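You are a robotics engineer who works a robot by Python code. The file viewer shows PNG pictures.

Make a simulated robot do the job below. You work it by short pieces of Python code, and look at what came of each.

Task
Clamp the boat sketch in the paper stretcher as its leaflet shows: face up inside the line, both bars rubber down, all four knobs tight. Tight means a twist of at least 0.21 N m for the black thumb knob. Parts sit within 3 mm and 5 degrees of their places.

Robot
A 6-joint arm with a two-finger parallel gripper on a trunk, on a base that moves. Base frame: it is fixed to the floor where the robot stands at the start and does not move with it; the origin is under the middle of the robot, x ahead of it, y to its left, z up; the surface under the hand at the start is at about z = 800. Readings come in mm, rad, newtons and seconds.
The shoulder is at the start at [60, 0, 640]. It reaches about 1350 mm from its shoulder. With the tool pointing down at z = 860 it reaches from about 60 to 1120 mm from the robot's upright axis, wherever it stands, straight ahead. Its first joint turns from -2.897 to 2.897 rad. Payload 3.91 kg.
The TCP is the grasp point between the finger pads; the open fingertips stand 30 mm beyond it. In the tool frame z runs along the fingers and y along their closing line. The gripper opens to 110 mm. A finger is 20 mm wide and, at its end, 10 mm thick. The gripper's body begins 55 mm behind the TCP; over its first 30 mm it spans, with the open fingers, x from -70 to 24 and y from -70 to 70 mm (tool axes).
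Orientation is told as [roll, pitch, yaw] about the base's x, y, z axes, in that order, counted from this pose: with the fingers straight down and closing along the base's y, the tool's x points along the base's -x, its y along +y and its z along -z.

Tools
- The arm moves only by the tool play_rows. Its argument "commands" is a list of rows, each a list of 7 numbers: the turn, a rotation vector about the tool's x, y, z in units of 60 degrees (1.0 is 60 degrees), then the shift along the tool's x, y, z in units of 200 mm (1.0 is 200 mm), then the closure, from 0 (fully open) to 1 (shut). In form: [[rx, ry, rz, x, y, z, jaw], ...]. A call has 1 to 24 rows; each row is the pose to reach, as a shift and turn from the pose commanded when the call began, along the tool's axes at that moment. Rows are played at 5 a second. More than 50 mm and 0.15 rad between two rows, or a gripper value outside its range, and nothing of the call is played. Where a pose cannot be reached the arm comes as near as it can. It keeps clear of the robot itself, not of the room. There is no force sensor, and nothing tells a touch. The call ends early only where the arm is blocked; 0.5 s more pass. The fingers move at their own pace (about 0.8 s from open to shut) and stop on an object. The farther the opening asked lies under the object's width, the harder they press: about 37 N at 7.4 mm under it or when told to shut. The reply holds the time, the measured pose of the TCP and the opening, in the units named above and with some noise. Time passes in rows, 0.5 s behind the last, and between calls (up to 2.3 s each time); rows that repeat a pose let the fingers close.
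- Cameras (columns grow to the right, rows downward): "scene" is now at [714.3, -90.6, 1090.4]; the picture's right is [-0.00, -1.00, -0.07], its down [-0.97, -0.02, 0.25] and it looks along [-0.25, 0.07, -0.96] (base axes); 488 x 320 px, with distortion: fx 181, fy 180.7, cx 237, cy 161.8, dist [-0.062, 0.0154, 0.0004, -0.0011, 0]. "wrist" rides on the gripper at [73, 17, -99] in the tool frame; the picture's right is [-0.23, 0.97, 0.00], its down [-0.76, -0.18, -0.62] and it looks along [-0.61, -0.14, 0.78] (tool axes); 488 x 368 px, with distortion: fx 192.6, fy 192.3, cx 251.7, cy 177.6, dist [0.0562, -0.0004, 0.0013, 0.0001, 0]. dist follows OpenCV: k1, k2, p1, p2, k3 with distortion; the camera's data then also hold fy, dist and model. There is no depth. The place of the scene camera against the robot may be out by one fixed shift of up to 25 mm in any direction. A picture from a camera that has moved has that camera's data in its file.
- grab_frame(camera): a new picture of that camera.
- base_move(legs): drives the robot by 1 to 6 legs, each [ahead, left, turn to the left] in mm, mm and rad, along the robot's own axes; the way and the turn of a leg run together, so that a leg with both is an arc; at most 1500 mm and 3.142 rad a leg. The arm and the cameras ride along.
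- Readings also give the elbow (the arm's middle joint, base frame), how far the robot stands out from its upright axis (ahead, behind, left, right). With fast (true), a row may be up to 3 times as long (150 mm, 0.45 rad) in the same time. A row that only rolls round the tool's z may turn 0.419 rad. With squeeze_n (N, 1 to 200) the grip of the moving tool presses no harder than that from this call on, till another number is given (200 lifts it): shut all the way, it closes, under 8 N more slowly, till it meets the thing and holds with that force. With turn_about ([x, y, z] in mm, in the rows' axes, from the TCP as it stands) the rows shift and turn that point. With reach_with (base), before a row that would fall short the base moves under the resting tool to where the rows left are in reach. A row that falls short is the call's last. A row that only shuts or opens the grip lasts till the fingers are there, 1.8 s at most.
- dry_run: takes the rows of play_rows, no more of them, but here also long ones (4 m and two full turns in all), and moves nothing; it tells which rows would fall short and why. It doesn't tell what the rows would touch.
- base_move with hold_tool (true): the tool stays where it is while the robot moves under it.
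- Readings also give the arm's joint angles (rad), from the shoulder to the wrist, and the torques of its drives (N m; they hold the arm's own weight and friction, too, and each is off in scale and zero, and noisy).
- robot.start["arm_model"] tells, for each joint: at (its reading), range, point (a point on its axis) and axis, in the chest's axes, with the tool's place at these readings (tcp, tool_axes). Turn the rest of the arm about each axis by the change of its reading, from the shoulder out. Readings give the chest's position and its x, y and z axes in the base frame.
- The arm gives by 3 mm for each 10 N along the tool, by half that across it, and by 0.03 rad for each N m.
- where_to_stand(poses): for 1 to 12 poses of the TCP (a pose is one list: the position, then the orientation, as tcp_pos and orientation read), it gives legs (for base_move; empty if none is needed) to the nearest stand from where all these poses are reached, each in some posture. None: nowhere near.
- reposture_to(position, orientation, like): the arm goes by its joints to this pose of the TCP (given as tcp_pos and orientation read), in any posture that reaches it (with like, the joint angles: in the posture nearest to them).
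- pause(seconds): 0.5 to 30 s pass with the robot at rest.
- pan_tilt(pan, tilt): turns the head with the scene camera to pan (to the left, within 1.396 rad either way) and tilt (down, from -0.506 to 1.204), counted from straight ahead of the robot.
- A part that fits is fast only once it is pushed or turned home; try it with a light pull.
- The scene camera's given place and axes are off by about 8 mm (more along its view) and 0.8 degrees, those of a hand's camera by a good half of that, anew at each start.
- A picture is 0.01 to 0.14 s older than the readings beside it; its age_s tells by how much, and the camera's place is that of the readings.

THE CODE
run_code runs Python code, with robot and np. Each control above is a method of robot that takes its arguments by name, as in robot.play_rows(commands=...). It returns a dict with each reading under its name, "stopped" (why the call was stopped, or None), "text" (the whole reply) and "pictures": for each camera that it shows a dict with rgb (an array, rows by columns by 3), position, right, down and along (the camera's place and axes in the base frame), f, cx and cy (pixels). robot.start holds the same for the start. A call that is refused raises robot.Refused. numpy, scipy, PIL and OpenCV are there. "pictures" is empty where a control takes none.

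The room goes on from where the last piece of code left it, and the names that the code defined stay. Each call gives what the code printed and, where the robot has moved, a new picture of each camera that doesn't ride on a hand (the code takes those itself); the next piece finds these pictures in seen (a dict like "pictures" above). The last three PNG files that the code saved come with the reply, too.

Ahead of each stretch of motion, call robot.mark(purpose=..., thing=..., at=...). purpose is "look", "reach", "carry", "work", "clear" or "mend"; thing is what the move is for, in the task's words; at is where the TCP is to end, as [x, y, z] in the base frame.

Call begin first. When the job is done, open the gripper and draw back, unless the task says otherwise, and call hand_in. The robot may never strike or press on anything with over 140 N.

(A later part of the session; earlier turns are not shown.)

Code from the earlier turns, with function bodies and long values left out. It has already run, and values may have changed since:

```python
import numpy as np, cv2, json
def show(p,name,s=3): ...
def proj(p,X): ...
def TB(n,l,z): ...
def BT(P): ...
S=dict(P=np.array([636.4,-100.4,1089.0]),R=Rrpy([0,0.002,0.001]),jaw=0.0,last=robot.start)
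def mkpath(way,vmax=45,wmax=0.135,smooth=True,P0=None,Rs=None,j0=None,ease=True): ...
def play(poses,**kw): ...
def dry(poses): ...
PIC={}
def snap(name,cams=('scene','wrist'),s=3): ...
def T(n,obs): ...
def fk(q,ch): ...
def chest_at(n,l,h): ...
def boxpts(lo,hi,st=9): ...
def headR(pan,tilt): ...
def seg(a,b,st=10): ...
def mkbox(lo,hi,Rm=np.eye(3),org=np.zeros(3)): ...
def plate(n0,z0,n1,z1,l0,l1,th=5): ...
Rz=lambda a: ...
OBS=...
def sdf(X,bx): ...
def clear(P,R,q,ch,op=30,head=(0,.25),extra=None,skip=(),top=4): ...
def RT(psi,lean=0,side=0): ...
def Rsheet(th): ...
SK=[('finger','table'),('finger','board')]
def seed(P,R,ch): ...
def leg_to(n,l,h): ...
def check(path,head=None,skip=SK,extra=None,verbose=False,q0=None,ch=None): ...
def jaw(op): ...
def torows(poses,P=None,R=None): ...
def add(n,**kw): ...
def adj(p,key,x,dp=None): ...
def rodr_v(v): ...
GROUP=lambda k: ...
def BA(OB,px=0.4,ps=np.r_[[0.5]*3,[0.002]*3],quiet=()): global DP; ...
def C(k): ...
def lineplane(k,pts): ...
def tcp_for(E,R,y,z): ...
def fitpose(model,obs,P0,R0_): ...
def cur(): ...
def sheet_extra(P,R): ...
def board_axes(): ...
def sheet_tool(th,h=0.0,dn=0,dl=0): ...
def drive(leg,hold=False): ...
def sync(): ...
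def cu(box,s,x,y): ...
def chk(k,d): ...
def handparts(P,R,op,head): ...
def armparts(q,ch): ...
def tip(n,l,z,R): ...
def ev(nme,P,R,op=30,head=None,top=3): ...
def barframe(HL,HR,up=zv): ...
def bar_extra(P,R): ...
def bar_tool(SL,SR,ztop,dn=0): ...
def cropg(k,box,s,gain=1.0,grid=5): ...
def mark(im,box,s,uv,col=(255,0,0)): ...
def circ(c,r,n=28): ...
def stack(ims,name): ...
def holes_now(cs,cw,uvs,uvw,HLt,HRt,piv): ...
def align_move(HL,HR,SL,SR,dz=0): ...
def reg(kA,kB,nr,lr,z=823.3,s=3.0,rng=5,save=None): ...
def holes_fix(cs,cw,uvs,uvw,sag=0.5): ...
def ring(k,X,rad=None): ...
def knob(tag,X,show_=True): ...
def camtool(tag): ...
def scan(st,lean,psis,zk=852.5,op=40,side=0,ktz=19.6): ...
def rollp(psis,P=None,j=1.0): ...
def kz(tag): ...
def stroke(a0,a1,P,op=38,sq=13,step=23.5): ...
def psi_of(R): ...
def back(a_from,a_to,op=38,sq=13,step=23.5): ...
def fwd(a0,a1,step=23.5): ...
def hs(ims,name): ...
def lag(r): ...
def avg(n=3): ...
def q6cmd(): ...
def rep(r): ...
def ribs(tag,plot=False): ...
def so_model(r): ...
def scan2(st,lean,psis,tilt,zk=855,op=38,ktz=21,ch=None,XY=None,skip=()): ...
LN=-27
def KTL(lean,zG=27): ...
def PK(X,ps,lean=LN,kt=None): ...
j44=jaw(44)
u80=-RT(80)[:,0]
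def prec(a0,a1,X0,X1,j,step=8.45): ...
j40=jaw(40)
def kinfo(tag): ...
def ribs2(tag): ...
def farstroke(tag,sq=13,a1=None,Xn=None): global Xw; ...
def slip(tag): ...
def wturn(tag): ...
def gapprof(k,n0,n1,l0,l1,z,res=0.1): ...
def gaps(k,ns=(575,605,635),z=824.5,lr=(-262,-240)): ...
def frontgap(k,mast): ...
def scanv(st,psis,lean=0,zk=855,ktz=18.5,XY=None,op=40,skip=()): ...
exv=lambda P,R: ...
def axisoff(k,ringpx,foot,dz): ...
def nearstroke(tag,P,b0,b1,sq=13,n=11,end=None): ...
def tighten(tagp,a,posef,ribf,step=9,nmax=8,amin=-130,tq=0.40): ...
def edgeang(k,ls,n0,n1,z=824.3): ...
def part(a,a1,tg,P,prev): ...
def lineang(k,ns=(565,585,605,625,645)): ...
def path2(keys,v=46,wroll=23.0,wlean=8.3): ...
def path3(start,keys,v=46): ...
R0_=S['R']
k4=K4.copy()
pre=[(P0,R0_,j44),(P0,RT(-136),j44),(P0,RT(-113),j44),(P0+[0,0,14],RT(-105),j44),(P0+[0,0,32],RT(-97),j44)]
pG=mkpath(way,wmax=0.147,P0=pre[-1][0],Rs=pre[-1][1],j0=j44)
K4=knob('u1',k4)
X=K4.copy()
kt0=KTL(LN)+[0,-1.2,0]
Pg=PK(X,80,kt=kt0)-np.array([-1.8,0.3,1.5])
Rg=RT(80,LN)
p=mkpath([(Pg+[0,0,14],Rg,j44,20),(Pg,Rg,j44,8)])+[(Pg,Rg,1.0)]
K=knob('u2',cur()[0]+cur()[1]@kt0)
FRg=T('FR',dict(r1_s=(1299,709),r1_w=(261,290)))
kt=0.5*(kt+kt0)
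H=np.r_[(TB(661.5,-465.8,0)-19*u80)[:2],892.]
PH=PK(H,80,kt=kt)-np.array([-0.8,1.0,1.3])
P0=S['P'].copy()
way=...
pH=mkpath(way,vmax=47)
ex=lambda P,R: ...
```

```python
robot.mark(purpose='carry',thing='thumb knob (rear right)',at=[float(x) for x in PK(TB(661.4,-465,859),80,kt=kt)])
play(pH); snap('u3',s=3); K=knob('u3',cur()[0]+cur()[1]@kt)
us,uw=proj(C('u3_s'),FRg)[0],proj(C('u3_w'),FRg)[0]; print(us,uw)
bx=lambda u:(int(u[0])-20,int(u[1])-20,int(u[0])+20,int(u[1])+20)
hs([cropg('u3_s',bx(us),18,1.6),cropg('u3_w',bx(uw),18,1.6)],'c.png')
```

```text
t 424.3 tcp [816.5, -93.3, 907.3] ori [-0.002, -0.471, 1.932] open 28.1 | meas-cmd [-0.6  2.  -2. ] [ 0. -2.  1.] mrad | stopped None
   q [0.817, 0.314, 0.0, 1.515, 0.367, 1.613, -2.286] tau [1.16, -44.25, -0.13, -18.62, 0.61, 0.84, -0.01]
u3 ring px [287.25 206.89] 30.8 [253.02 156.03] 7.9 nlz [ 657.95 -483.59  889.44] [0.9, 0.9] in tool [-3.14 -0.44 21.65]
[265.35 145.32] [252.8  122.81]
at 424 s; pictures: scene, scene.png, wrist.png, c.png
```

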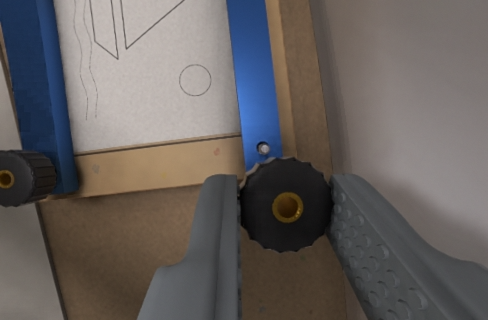

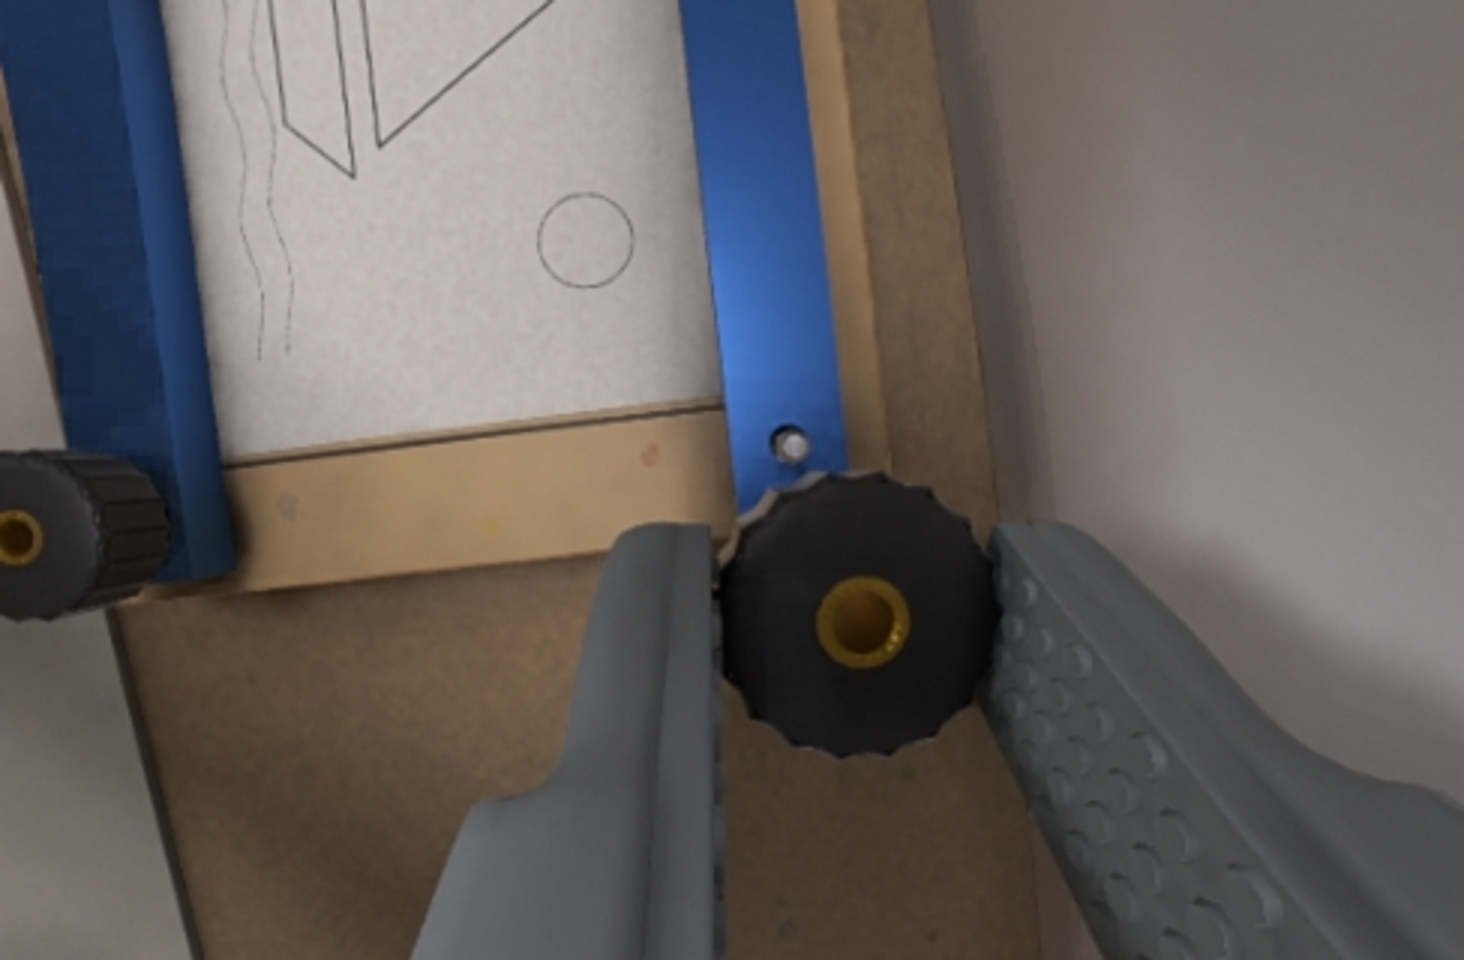

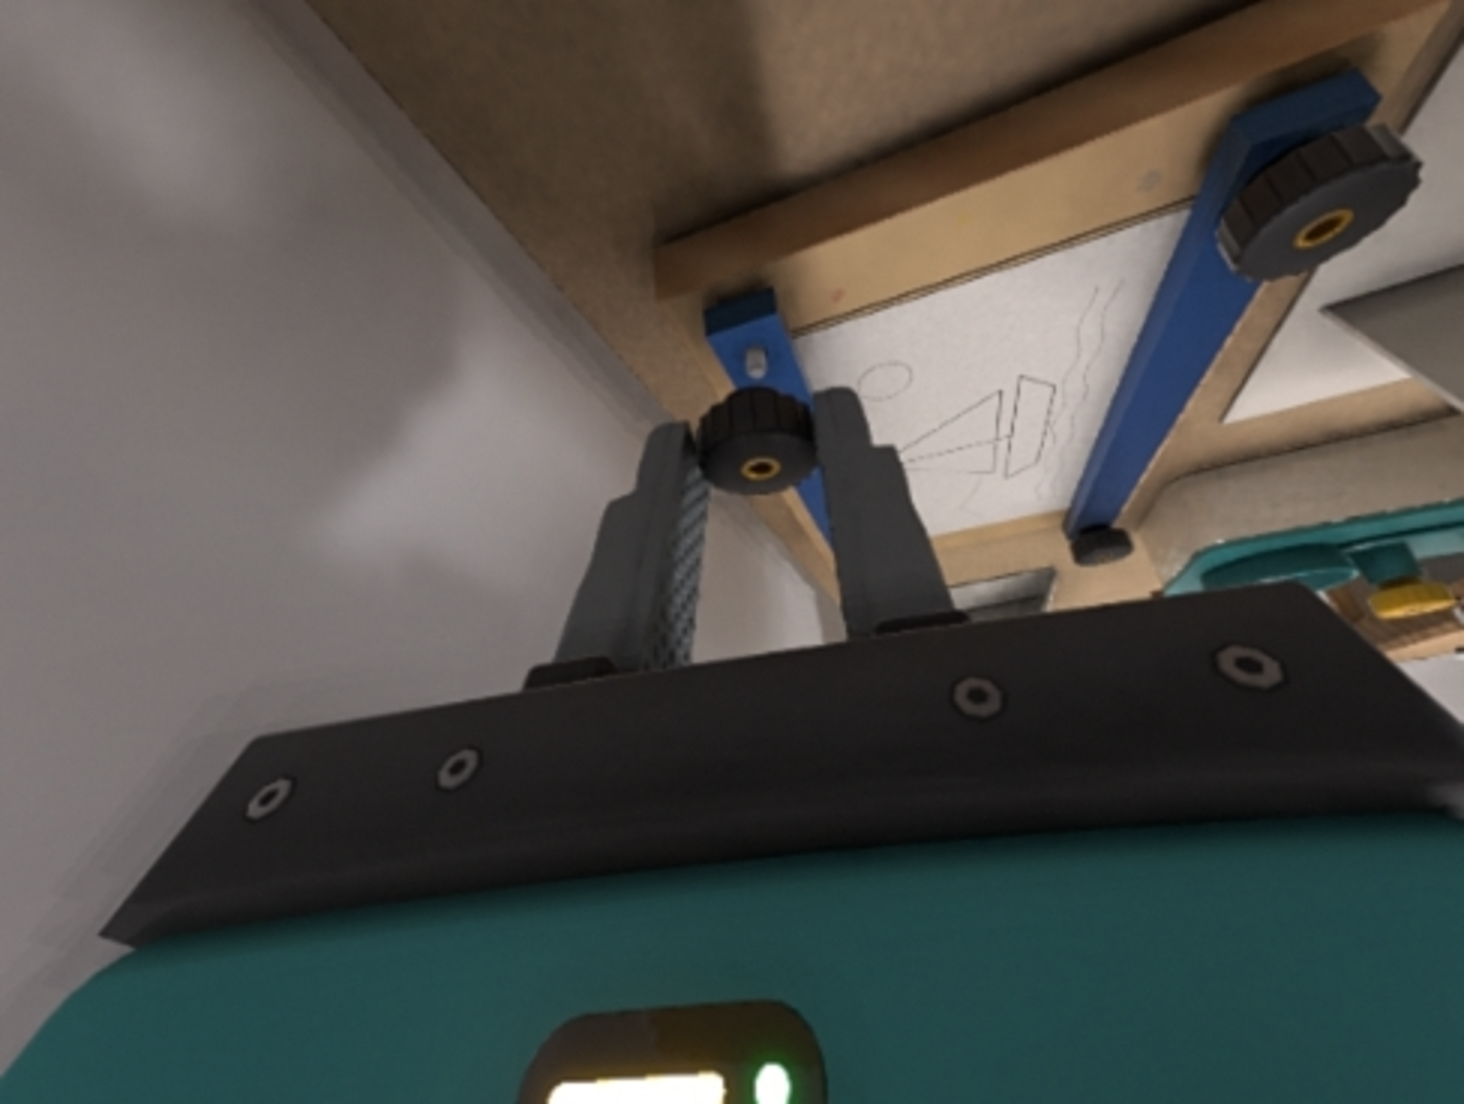

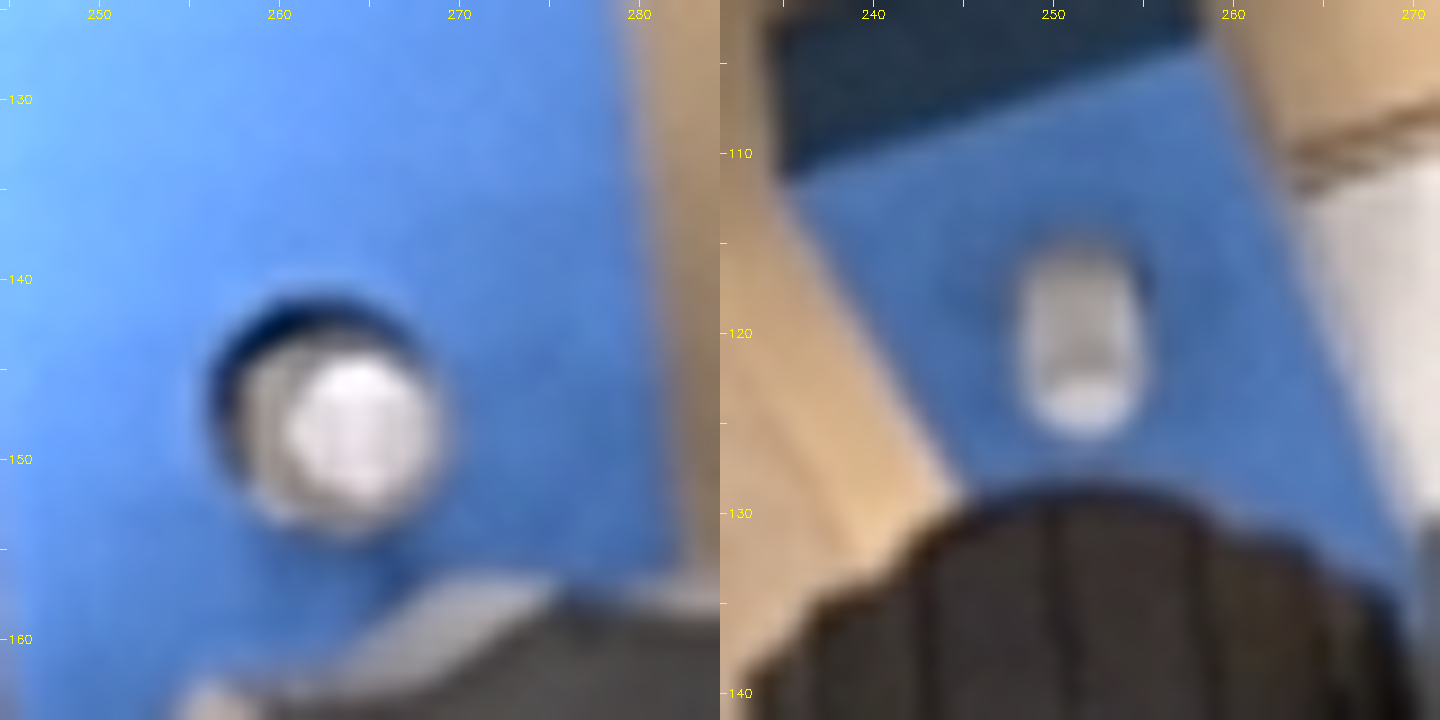

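```python
SQ=T('FR',dict(u3_s=(264.6*3+1,148.2*3+1),u3_w=(251.8*3+1,124.1*3+1)))
Pm,Rm=cur(); d=np.r_[SQ[:2],865.0]-K; tgt=Pm+d; print(BT(SQ)-BT(K))
P1=S['P']+d
play(mkpath([(P1+[0,0,8],Rg,1.0,14),(P1,Rg,1.0,6)]))
snap('u4',s=0); K=knob('u4',cur()[0]+cur()[1]@kt)
print('tcp err',BT(cur()[0])-BT(tgt),'knob-stud',BT(K)-BT(SQ), proj(C('u4_w'),SQ),proj(C('u4_w'),SQ-[0,0,6.5]))
hs([cropg('u4_s',(200,120,380,290),4,1.6),cropg('u4_w',(220,105,285,175),11,1.8),cropg('m4_w',(235,105,270,175),11,1.8)],'c.png')
```

```text
FR nlz [ 661.17 -465.94  846.5 ] [0.8, 0.8]
[  3.23  17.66 -42.93]
t 425.6 tcp [810.3, -77.4, 883.5] ori [-0.002, -0.471, 1.932] open 28.1 | meas-cmd [-0.6  1.1 -1.4] [ 0. -2.  1.] mrad | stopped None
   q [0.799, 0.305, 0.0, 1.573, 0.372, 1.56, -2.29] tau [1.66, -43.34, 0.01, -18.37, 0.41, 0.76, -0.12]
u4 ring px [287.22 206.86] 30.9 [253.01 156.09] 7.9 nlz [ 661.18 -466.83  865.59] [0.9, 0.9] in tool [-3.12 -0.92 21.69]
tcp err [-0.47 -0.82  0.64] knob-stud [ 0.01 -0.9  19.09] [[251.91 134.17]] [[251.03 127.22]]
at 426 s; pictures: scene, c.png
```

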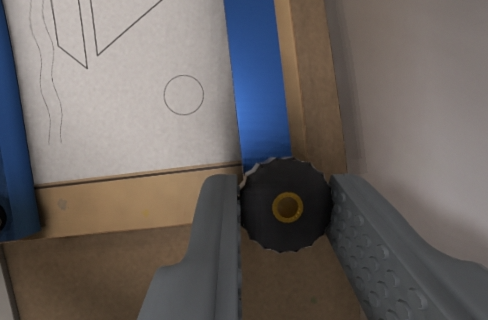

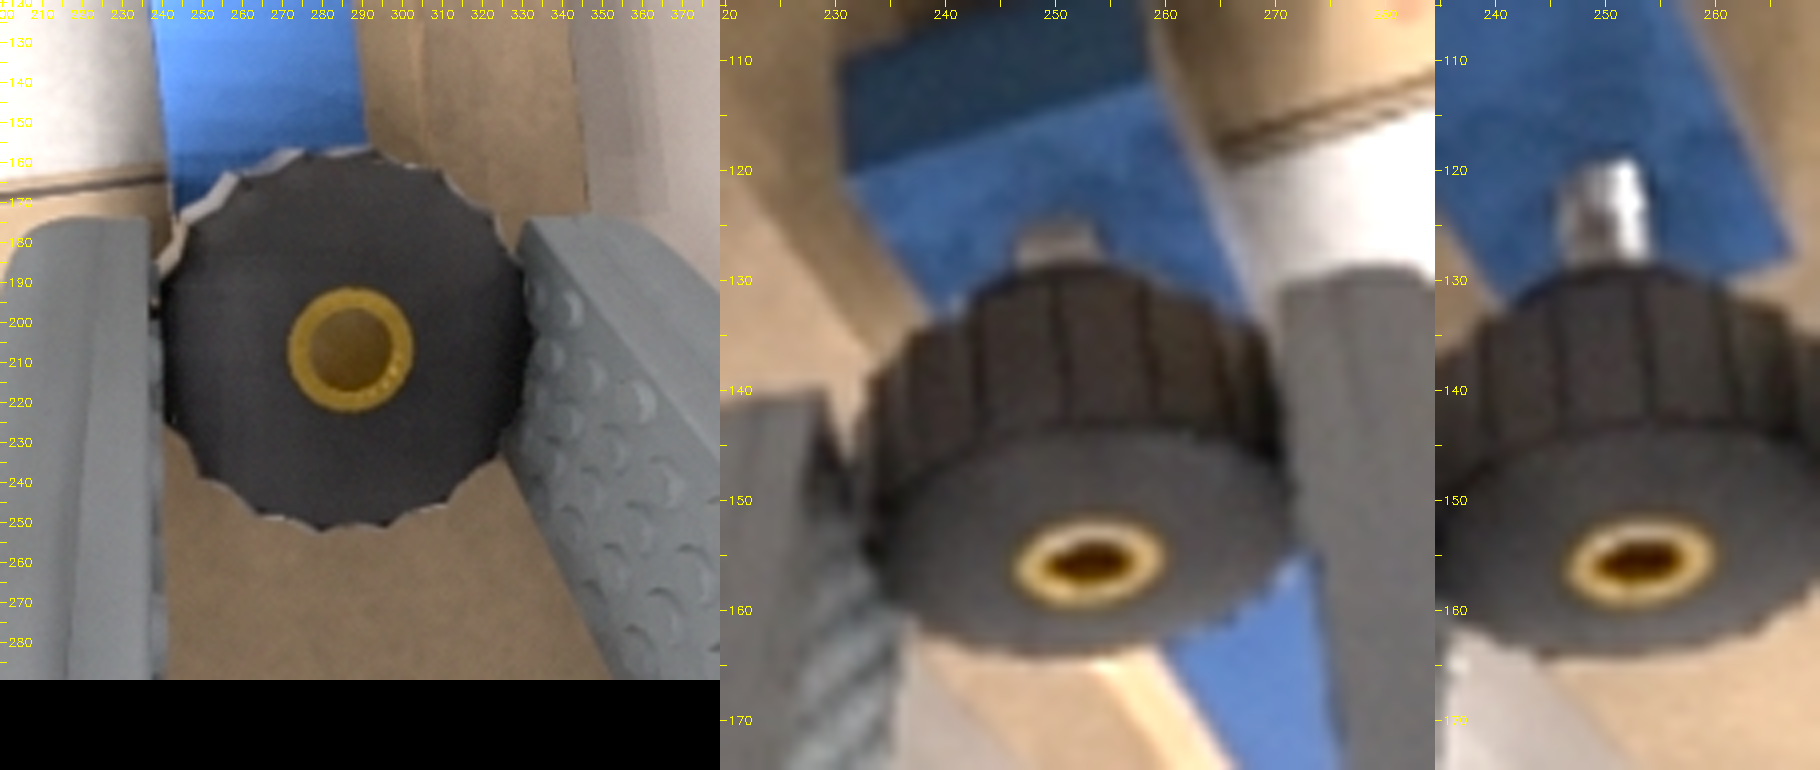

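```python
P1=S['P']+TB(0.4,1.0,-7.8)
play(mkpath([(P1+[0,0,4.5],Rg,1.0),(P1,Rg,1.0)],vmax=3.2))
snap('u5',s=0); K=knob('u5',cur()[0]+cur()[1]@kt); print(BT(cur()[0]+cur()[1]@kt),BT(SQ), S['last']['stands out'])
hs([cropg('u5_s',(200,120,380,290),4,1.6),cropg('u5_w',(220,105,285,175),11,1.8)],'c.png')
ktp=np.array([-2.7,-0.4,22.2]); Xc=S['P']+S['R']@ktp
full=prec(80,-86,Xc+[0,0,-0.3],Xc+[0,0,-0.8],1.0); check(full,skip=[('finger',o) for o in ('bar2','board','table','sFR')])
```

```text
t 426.4 tcp [808.2, -76.3, 878.1] ori [-0.002, -0.473, 1.932] open 28.1 | meas-cmd [-2.5  1.1  1. ] [ 2. -1.  1.] mrad | stopped None
   q [0.799, 0.307, 0.0, 1.581, 0.374, 1.552, -2.292] tau [1.15, -40.47, 0.21, -16.52, 0.25, 0.98, -0.12]
u5 ring px [287.19 206.91] 30.9 [253.06 156.1 ] 8.0 nlz [ 661.8  -466.18  858.11] [0.9, 0.9] in tool [-1.21 -2.99 23.08]
[ 660.43 -464.86  859.52] [ 661.17 -465.94  846.5 ] [661.0, 305.0, 305.0, 617.0]
rows 20 worst [((14, 3), ('head', 'wall')), ((17, 8), ('fore', 'leaf1')), ((24, 19), ('rail', 'wall')), ((25, 19), ('wrist', 'wall')), ((29, 19), ('body', 'wall')), ((30, 0), ('upper2', 'bottle')), ((42, 0), ('upper', 'table'))] q end [ 0.56  0.11  1.85 -0.47  0.93  1.15]
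at 426 s; pictures: scene, c.png
```

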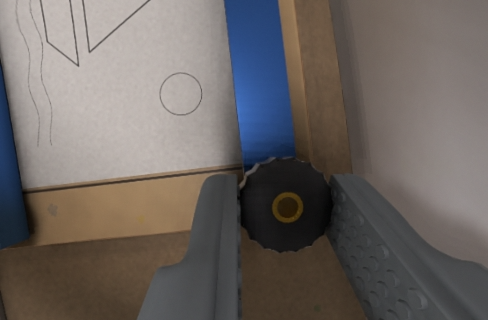

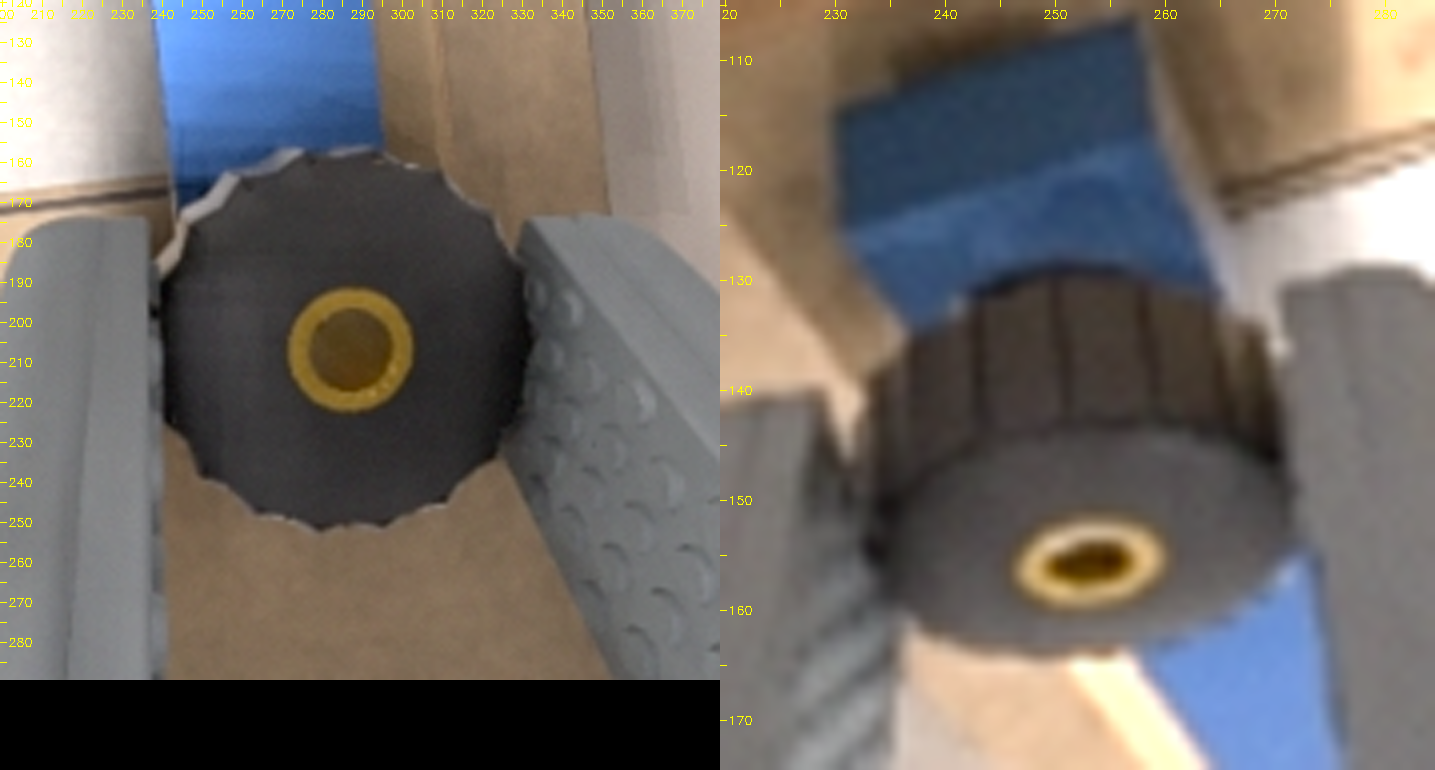

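```python
robot.mark(purpose='work',thing='thumb knob (rear right)',at=[float(x) for x in cur()[0]])
full=prec(80,-86,Xc+[0,0,-1.2],Xc+[0,0,-2.2],1.0)
r=play(full); rep(r); print(r['stands out'],'knob by tcp',BT(cur()[0]+cur()[1]@ktp),'cmd',BT(Xc))
snap('u6',s=2); print(kinfo('u6'),ribs2('u5'),ribs2('u6'))
```

```text
t 430.9 tcp [798.8, -53.7, 876.6] ori [-0.002, -0.47, -0.968] open 28.1 | meas-cmd [-1.1  1.4  1.7] [ 0.  2. -2.] mrad | stopped None
   q [0.559, 0.103, 0.0, 1.854, -0.463, 0.937, 1.145] tau [-1.81, -26.51, -0.02, -18.68, 0.14, -1.34, -0.04]
   psi -86 tau6 0.06 lag 1.0 dq6 -2.0 open 28.1
[666.0, 305.0, 305.0, 486.0] knob by tcp [ 660.64 -465.31  858.03] cmd [ 660.98 -467.09  858.51]
knob [ 659.8 -465.9  858.2] in tool [-3.3 -1.3 22.3] [19.7  2.3  1.2] [18.1 14.7  1. ]
at 431 s; pictures: scene, scene.png, wrist.png
```

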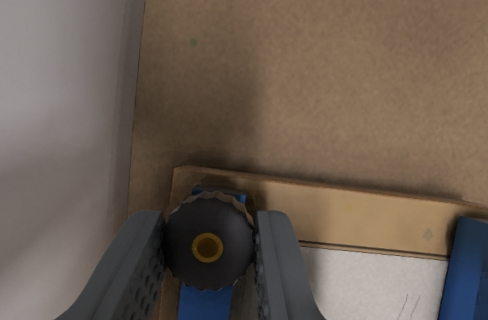

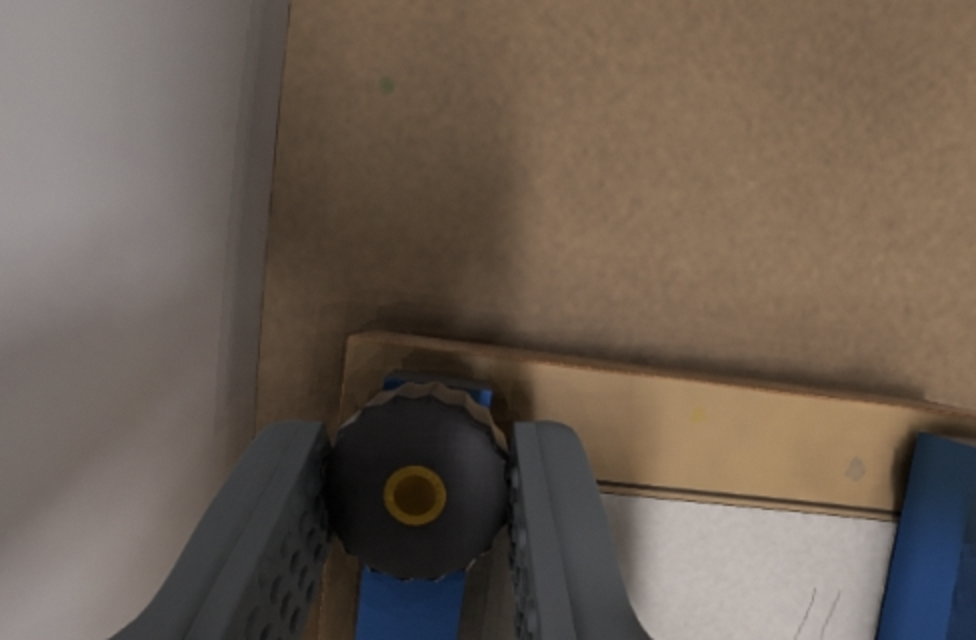

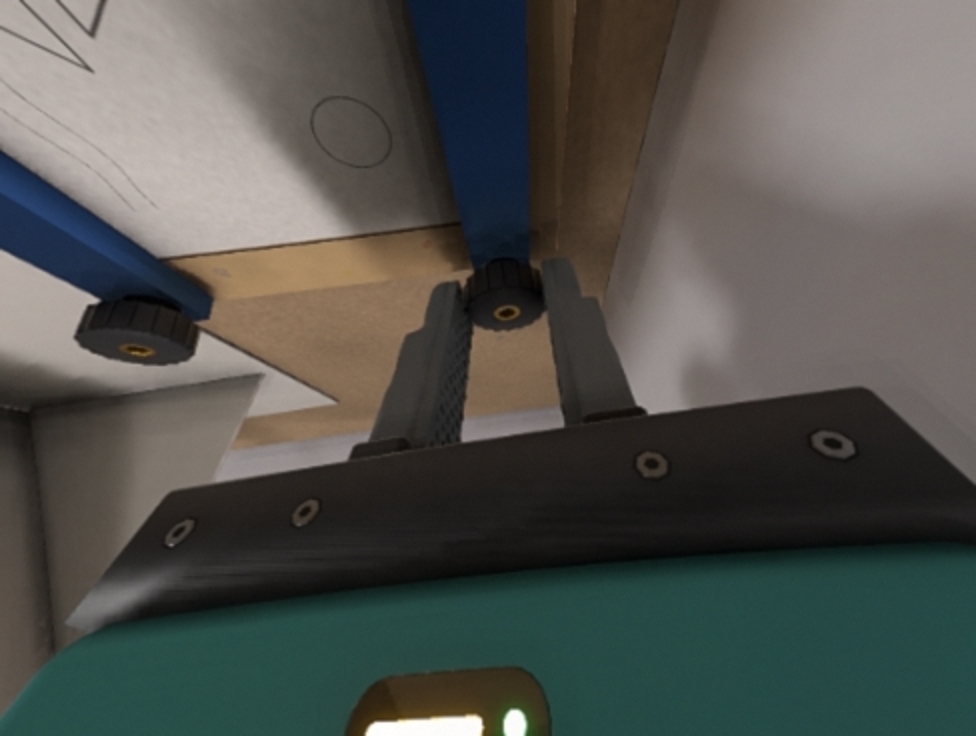

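```python
Xw=Xc+[0,0,-2.2]; NG=1
for i in range(4):
    NG+=1; r=farstroke('v%d'%NG,sq=15)
    if r['stopped']: break
    s=slip('v%d'%NG); print('== stroke',NG,'slip',round(s,1))
    if r['joint torques'][-1]>0.2: break
show(PIC['v%db_w'%NG],'wrist.png',2); show(PIC['v%da_w'%NG],'c.png',2)
```

```text
t 436.7 tcp [810.2, -74.8, 874.6] ori [-0.001, -0.473, 1.968] open 29.0 | meas-cmd [-0.9  2.5 -0.3] [ 2. -0.  2.] mrad | stopped None
   q [0.794, 0.314, 0.0, 1.58, 0.36, 1.559, -2.321] tau [-0.59, -43.91, -0.34, -20.28, 1.12, 0.43, -0.16]
    knob [ 661.8 -465.8  858.9] in tool [-2.9 -0.9 19.1] [10.  15.   1.2]
t 441.2 tcp [798.9, -54.4, 873.2] ori [0.002, -0.473, -0.97] open 28.9 | meas-cmd [-1.   0.7 -1.7] [-0. -2. -2.] mrad | stopped None
   q [0.559, 0.101, 0.0, 1.861, -0.466, 0.929, 1.15] tau [-1.99, -32.58, 0.3, -19.27, -0.04, 0.06, -0.07]
   psi -86 tau6 0.03 lag 2.7 dq6 1.1 open 28.9
    knob [ 660.1 -466.2  858.4] in tool [-4.5 -0.7 18.9] [10.3  7.1  1. ] 665.0
== stroke 2 slip 0.3
t 447.0 tcp [810.7, -75.0, 874.3] ori [-0.003, -0.473, 1.966] open 28.3 | meas-cmd [-0.4  2.3 -0.6] [ 3. -2. -1.] mrad | stopped None
   q [0.794, 0.312, 0.0, 1.58, 0.365, 1.559, -2.32] tau [0.76, -42.84, 0.49, -17.37, 0.62, 0.59, -0.14]
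    knob [ 662.1 -465.8  858. ] in tool [-3.  -0.8 19.8] [3.  7.8 1. ]
t 451.5 tcp [798.9, -53.8, 874.3] ori [-0.001, -0.47, -0.968] open 28.2 | meas-cmd [-1.   1.3 -0.6] [ 1.  1. -2.] mrad | stopped None
   q [0.559, 0.101, 0.0, 1.859, -0.463, 0.93, 1.145] tau [0.36, -32.87, 0.13, -21.06, -0.35, -0.92, 0.02]
   psi -86 tau6 0.12 lag 1.0 dq6 -3.6 open 28.2
    knob [ 660.  -465.8  856.8] in tool [-3.4 -1.1 21.3] [ 2.4 19.1  0.9] 665.0
== stroke 3 slip -0.6
t 457.3 tcp [809.9, -76.3, 876.6] ori [-0.004, -0.476, 1.967] open 28.8 | meas-cmd [-1.2  1.   1.7] [ 6. -1. -0.] mrad | stopped None
   q [0.796, 0.312, 0.0, 1.58, 0.365, 1.56, -2.321] tau [0.7, -44.57, -0.17, -19.32, 0.68, 1.19, -0.16]
    knob [ 661.6 -465.4  859.1] in tool [-3.4 -1.5 21.4] [15.  19.7  1.2]
t 461.8 tcp [799.0, -53.9, 873.9] ori [0.0, -0.466, -0.971] open 28.8 | meas-cmd [-0.9  1.2 -1. ] [ 4.  3. -4.] mrad | stopped None
   q [0.559, 0.103, 0.0, 1.855, -0.459, 0.934, 1.145] tau [-0.61, -32.67, 0.39, -21.23, -0.28, -0.66, -0.06]
   psi -86 tau6 0.04 lag 3.6 dq6 -3.6 open 28.8
    knob [ 660.9 -466.4  857.2] in tool [-4.4 -0.2 20.9] [14.6 11.3  0.9] 666.0
== stroke 4 slip -0.4
t 467.9 tcp [810.3, -75.2, 872.6] ori [-0.005, -0.471, 1.969] open 28.5 | meas-cmd [-0.8  2.1 -2.3] [ 1. -4.  1.] mrad | stopped None
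   q [0.794, 0.312, 0.0, 1.581, 0.363, 1.557, -2.323] tau [0.82, -44.58, 0.23, -18.98, 0.71, 1.39, 0.03]
    knob [ 661.5 -465.9  857.6] in tool [-3.5 -0.7 18.6] [ 7.  11.7  0.8]
t 472.6 tcp [800.1, -53.5, 875.1] ori [-0.002, -0.467, -0.971] open 28.0 | meas-cmd [0.2 1.6 0.2] [ 2.  4. -5.] mrad | stopped None
   q [0.559, 0.103, 0.0, 1.857, -0.459, 0.935, 1.147] tau [-0.64, -33.02, -0.17, -21.43, -0.57, -0.45, -0.07]
   psi -86 tau6 0.03 lag 3.6 dq6 -1.6 open 28.0
    knob [ 660.  -466.   856.2] in tool [-2.7 -2.2 22.5] [10.2  6.6  1. ] 666.0
== stroke 5 slip 3.2
at 473 s; pictures: scene, wrist.png, c.png
```

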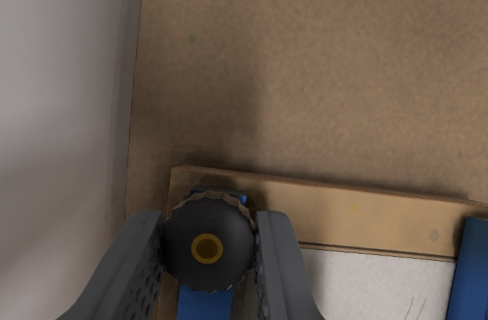

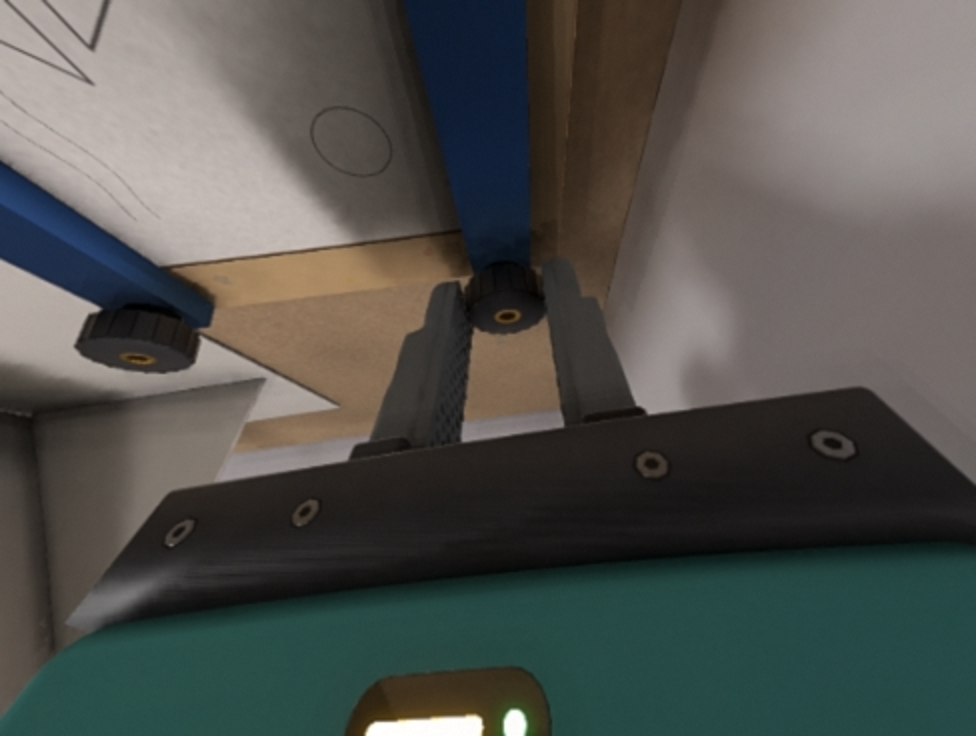

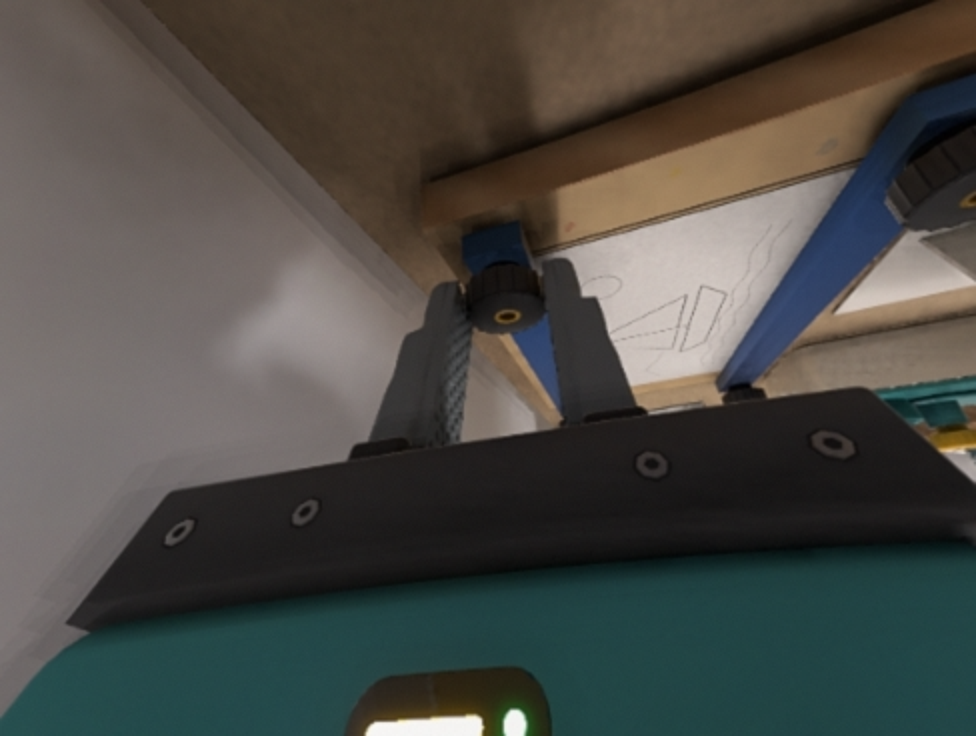

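```python
for i in range(4):
    NG+=1; r=farstroke('v%d'%NG,sq=16)
    if r['stopped']: break
    s=slip('v%d'%NG); print('== stroke',NG,'slip',round(s,1))
    if r['joint torques'][-1]>0.13 or abs(s)>6.5: break
show(PIC['v%db_w'%NG],'wrist.png',2); hs([cropg('v%da_w'%k,(220,100,290,175),6,1.8) for k in range(NG-3,NG+1)],'c.png')
```

```text
t 478.4 tcp [810.5, -76.4, 874.7] ori [-0.001, -0.475, 1.965] open 28.7 | meas-cmd [-0.6  0.9 -0.2] [ 4.  1. -1.] mrad | stopped None
   q [0.796, 0.314, 0.0, 1.578, 0.363, 1.56, -2.318] tau [0.78, -45.09, 0.05, -18.92, 0.83, 1.15, 0.02]
    knob [ 661.9 -465.9  857.2] in tool [-3.4 -1.3 21.4] [2.6 7.4 1.1]
t 482.9 tcp [797.7, -54.4, 874.7] ori [-0.003, -0.465, -0.966] open 29.0 | meas-cmd [-2.2  0.7 -0.2] [ 4.  6. -0.] mrad | stopped None
   q [0.559, 0.103, 0.0, 1.857, -0.459, 0.934, 1.141] tau [-0.74, -33.12, 0.19, -20.96, -0.42, -0.53, -0.06]
   psi -86 tau6 0.04 lag -0.8 dq6 -7.6 open 29.0
    knob [ 659.7 -466.9  856.9] in tool [-4.6 -0.1 22.2] [ 2.5 19.2  1.1] 666.0
== stroke 6 slip -0.1
t 488.9 tcp [810.5, -75.2, 874.4] ori [-0.006, -0.474, 1.972] open 28.9 | meas-cmd [-0.6  2.1 -0.5] [ 5. -4.  4.] mrad | stopped None
   q [0.796, 0.312, 0.0, 1.581, 0.365, 1.559, -2.325] tau [0.76, -44.1, 0.06, -19.27, 0.55, 1.34, -0.08]
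    knob [ 661.  -466.2  856.4] in tool [-1.8  0.  21.2] [14.2 19.   1.1]
t 493.4 tcp [798.9, -54.4, 874.2] ori [-0.002, -0.465, -0.966] open 28.3 | meas-cmd [-1.   0.7 -0.7] [4. 5. 0.] mrad | stopped None
   q [0.559, 0.103, 0.0, 1.857, -0.459, 0.934, 1.141] tau [-0.58, -33.16, -0.18, -20.57, -0.54, -0.59, -0.09]
   psi -86 tau6 0.01 lag -0.8 dq6 -7.5 open 28.3
    knob [ 660.8 -465.7  855.5] in tool [-2.6  0.1 22.2] [16.5 13.3  0.9] 666.0
== stroke 7 slip 2.3
t 499.5 tcp [810.5, -75.5, 874.4] ori [0.0, -0.475, 1.969] open 28.3 | meas-cmd [-0.6  1.8 -0.5] [3. 1. 4.] mrad | stopped None
   q [0.794, 0.314, 0.0, 1.578, 0.361, 1.562, -2.32] tau [0.75, -42.41, 0.13, -17.87, 0.44, 0.86, -0.05]
    knob [ 661.5 -465.3  856.2] in tool [-2.7 -0.6 21.9] [ 8.  13.1  1.1]
t 504.0 tcp [798.4, -54.4, 873.5] ori [0.0, -0.472, -0.963] open 28.2 | meas-cmd [-1.5  0.7 -1.4] [-1. -0.  4.] mrad | stopped None
   q [0.559, 0.103, 0.0, 1.859, -0.464, 0.929, 1.145] tau [0.06, -32.6, 0.41, -21.06, -0.62, -0.6, -0.01]
   psi -86 tau6 0.09 lag -3.5 dq6 -2.4 open 28.2
    knob [ 660.6 -466.2  854.5] in tool [-3.   0.1 22.8] [6.5 3.4 0.8] 666.0
== stroke 8 slip -1.5
t 509.8 tcp [810.9, -76.1, 874.3] ori [0.0, -0.476, 1.965] open 28.8 | meas-cmd [-0.2  1.2 -0.6] [ 4.  2. -0.] mrad | stopped None
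   q [0.794, 0.314, 0.0, 1.578, 0.363, 1.56, -2.32] tau [0.7, -45.34, 0.19, -18.73, 0.46, 1.0, -0.04]
    knob [ 661.3 -466.2  855.9] in tool [-2.5 -0.4 22. ] [18.4  3.2  1.1]
t 514.3 tcp [798.5, -54.9, 873.8] ori [0.002, -0.467, -0.956] open 28.4 | meas-cmd [-1.4  0.2 -1.1] [ 4.  1. 12.] mrad | stopped None
   q [0.562, 0.099, 0.0, 1.861, -0.456, 0.923, 1.129] tau [0.4, -32.32, 0.15, -20.14, -0.19, -0.33, 0.05]
   psi -86 tau6 0.15 lag -9.7 dq6 -20.7 open 28.4
    knob [ 659.5 -466.6  855.2] in tool [-3.1 -0.9 22.4] [16.8 14.4  1.1] 664.0
== stroke 9 slip -1.6
at 514 s; pictures: scene, wrist.png, c.png
```

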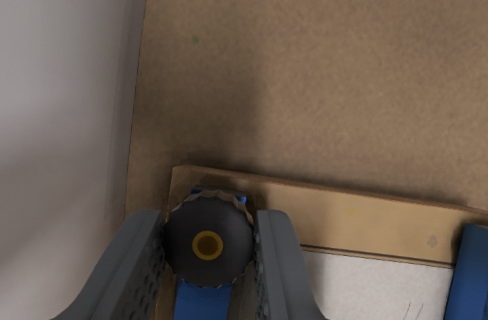

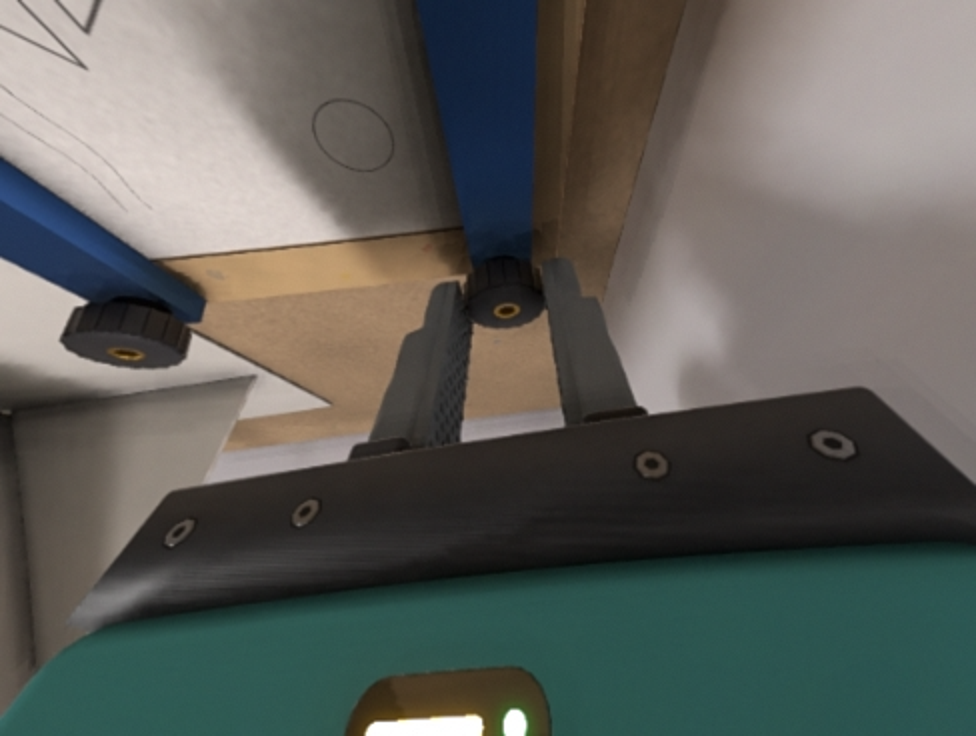

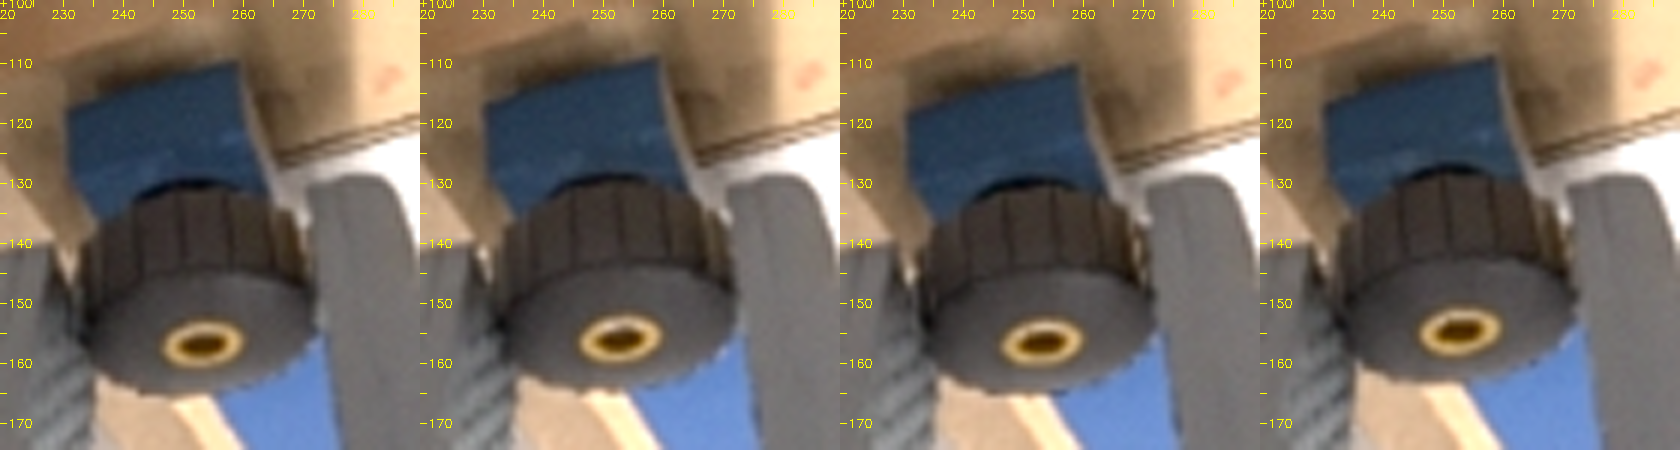

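```python
def lineangR(k,ns):
    c=C(k); g=PIC[k]['rgb'].astype(np.float32).mean(2); out=[]; nn=[]
    for n in ns:
        l0=-451.3-(n-600)*0.063; ls=np.arange(l0-5,l0+5,0.05); acc=0; ok=True
        for dn in (-2,-1,0,1,2):
            u=proj(c,np.array([TB(n+dn,l-dn*0.06,824.3) for l in ls])).astype(np.float32); acc=acc+cv2.remap(g,u[None,:,0],u[None,:,1],cv2.INTER_CUBIC)[0]
        out.append(ls[np.argmin(acc)])
    return np.round(out,1), round(float(np.degrees(np.polyfit(ns,out,1)[0])),2)
print(lineangR('v9a_w',(560,580,600,620,640)),lineangR('v9b_w',(560,580,600,620,640)))
def ribsF(tag): return ribs2(tag)
posF=lambda x:(PK(Xw,x,kt=ktp),RT(x,LN),1.0)
r=play([(S['P'].copy(),S['R'],j40)]+prec(-86,82,Xw,Xw,j40)+[posF(82)],squeeze_n=200); snap('w0',s=0)
def tighten2(tagp,a,posef,ribf,steps,tq=0.5,prev=None):
    prev=ribf(tagp) if prev is None else prev
    for i,step in enumerate(steps):
        r=play([posef(a-step*s) for s in (0.38,0.72,0.93,1.0)],squeeze_n=200); a-=step; tg=tagp+'t%d'%i; snap(tg,s=0); rb=ribf(tg)
        dw=(rb[1]-prev[1]+17.5)%20-17.5; prev=rb; tau=r['joint torques'][-1]+0.09; dq=(r['joint angles'][-1]-q6cmd())*1000
        print('   >> psi %.0f tau6 %.2f lag %.1f dq6 %.1f knob turned %.1f open %.1f'%(a,tau,lag(r),dq,-dw,r['opening']))
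        if r['stopped'] or tau>tq: break
    return tg,a
tg,a=tighten2('w0',82,posF,ribsF,[14,14,14,14])
show(PIC[tg+'_w'],'wrist.png',2); show(PIC[tg+'_s'],'scene.png',2)
```

```text
(array([-448.6, -449.9, -451.1, -452.5, -453.7]), -3.67) (array([-448.8, -450.2, -451.6, -453. , -454.5]), -4.08)
t 519.6 tcp [809.9, -76.7, 875.2] ori [-0.004, -0.474, 1.969] open 28.3 | meas-cmd [-1.2  0.6  0.3] [ 4. -2.  2.] mrad | stopped None
   q [0.794, 0.314, 0.0, 1.578, 0.363, 1.56, -2.321] tau [0.55, -43.68, 0.17, -18.97, 0.82, 0.58, -0.17]
t 520.9 tcp [806.9, -76.9, 874.0] ori [-0.003, -0.475, 1.731] open 28.3 | meas-cmd [-1.3  1.1 -0.9] [ 4. -2.  9.] mrad | stopped None
   q [0.813, 0.278, 0.0, 1.628, 0.426, 1.466, -2.136] tau [3.32, -42.7, 0.37, -17.67, 0.08, 1.19, 0.09]
   >> psi 68 tau6 0.18 lag -9.0 dq6 -11.7 knob turned 11.8 open 28.3
t 521.9 tcp [804.7, -77.0, 874.6] ori [-0.002, -0.479, 1.49] open 27.6 | meas-cmd [-0.4  1.  -0.3] [ 8. -2. 13.] mrad | stopped None
   q [0.826, 0.241, 0.0, 1.681, 0.476, 1.361, -1.946] tau [2.83, -38.56, -0.15, -17.7, 0.43, 0.51, 0.03]
   >> psi 54 tau6 0.12 lag -12.0 dq6 -15.6 knob turned 6.6 open 27.6
t 523.0 tcp [800.8, -76.2, 874.0] ori [-0.002, -0.478, 1.246] open 27.7 | meas-cmd [-1.4  1.  -0.9] [ 6. -4. 13.] mrad | stopped None
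   q [0.831, 0.199, 0.0, 1.737, 0.508, 1.244, -1.749] tau [1.16, -38.59, 0.35, -18.56, 1.01, 1.03, 0.11]
   >> psi 40 tau6 0.20 lag -12.3 dq6 -18.7 knob turned 13.1 open 27.7
t 524.5 tcp [799.4, -74.1, 873.4] ori [-0.003, -0.476, 0.999] open 27.7 | meas-cmd [-0.1  1.7 -1.5] [ 3. -5. 10.] mrad | stopped None
   q [0.826, 0.159, 0.0, 1.791, 0.518, 1.117, -1.532] tau [2.77, -36.37, 0.32, -19.37, 0.7, 0.1, 0.15]
   >> psi 26 tau6 0.24 lag -9.9 dq6 -15.3 knob turned 13.3 open 27.7
at 525 s; pictures: scene, wrist.png, scene.png
```

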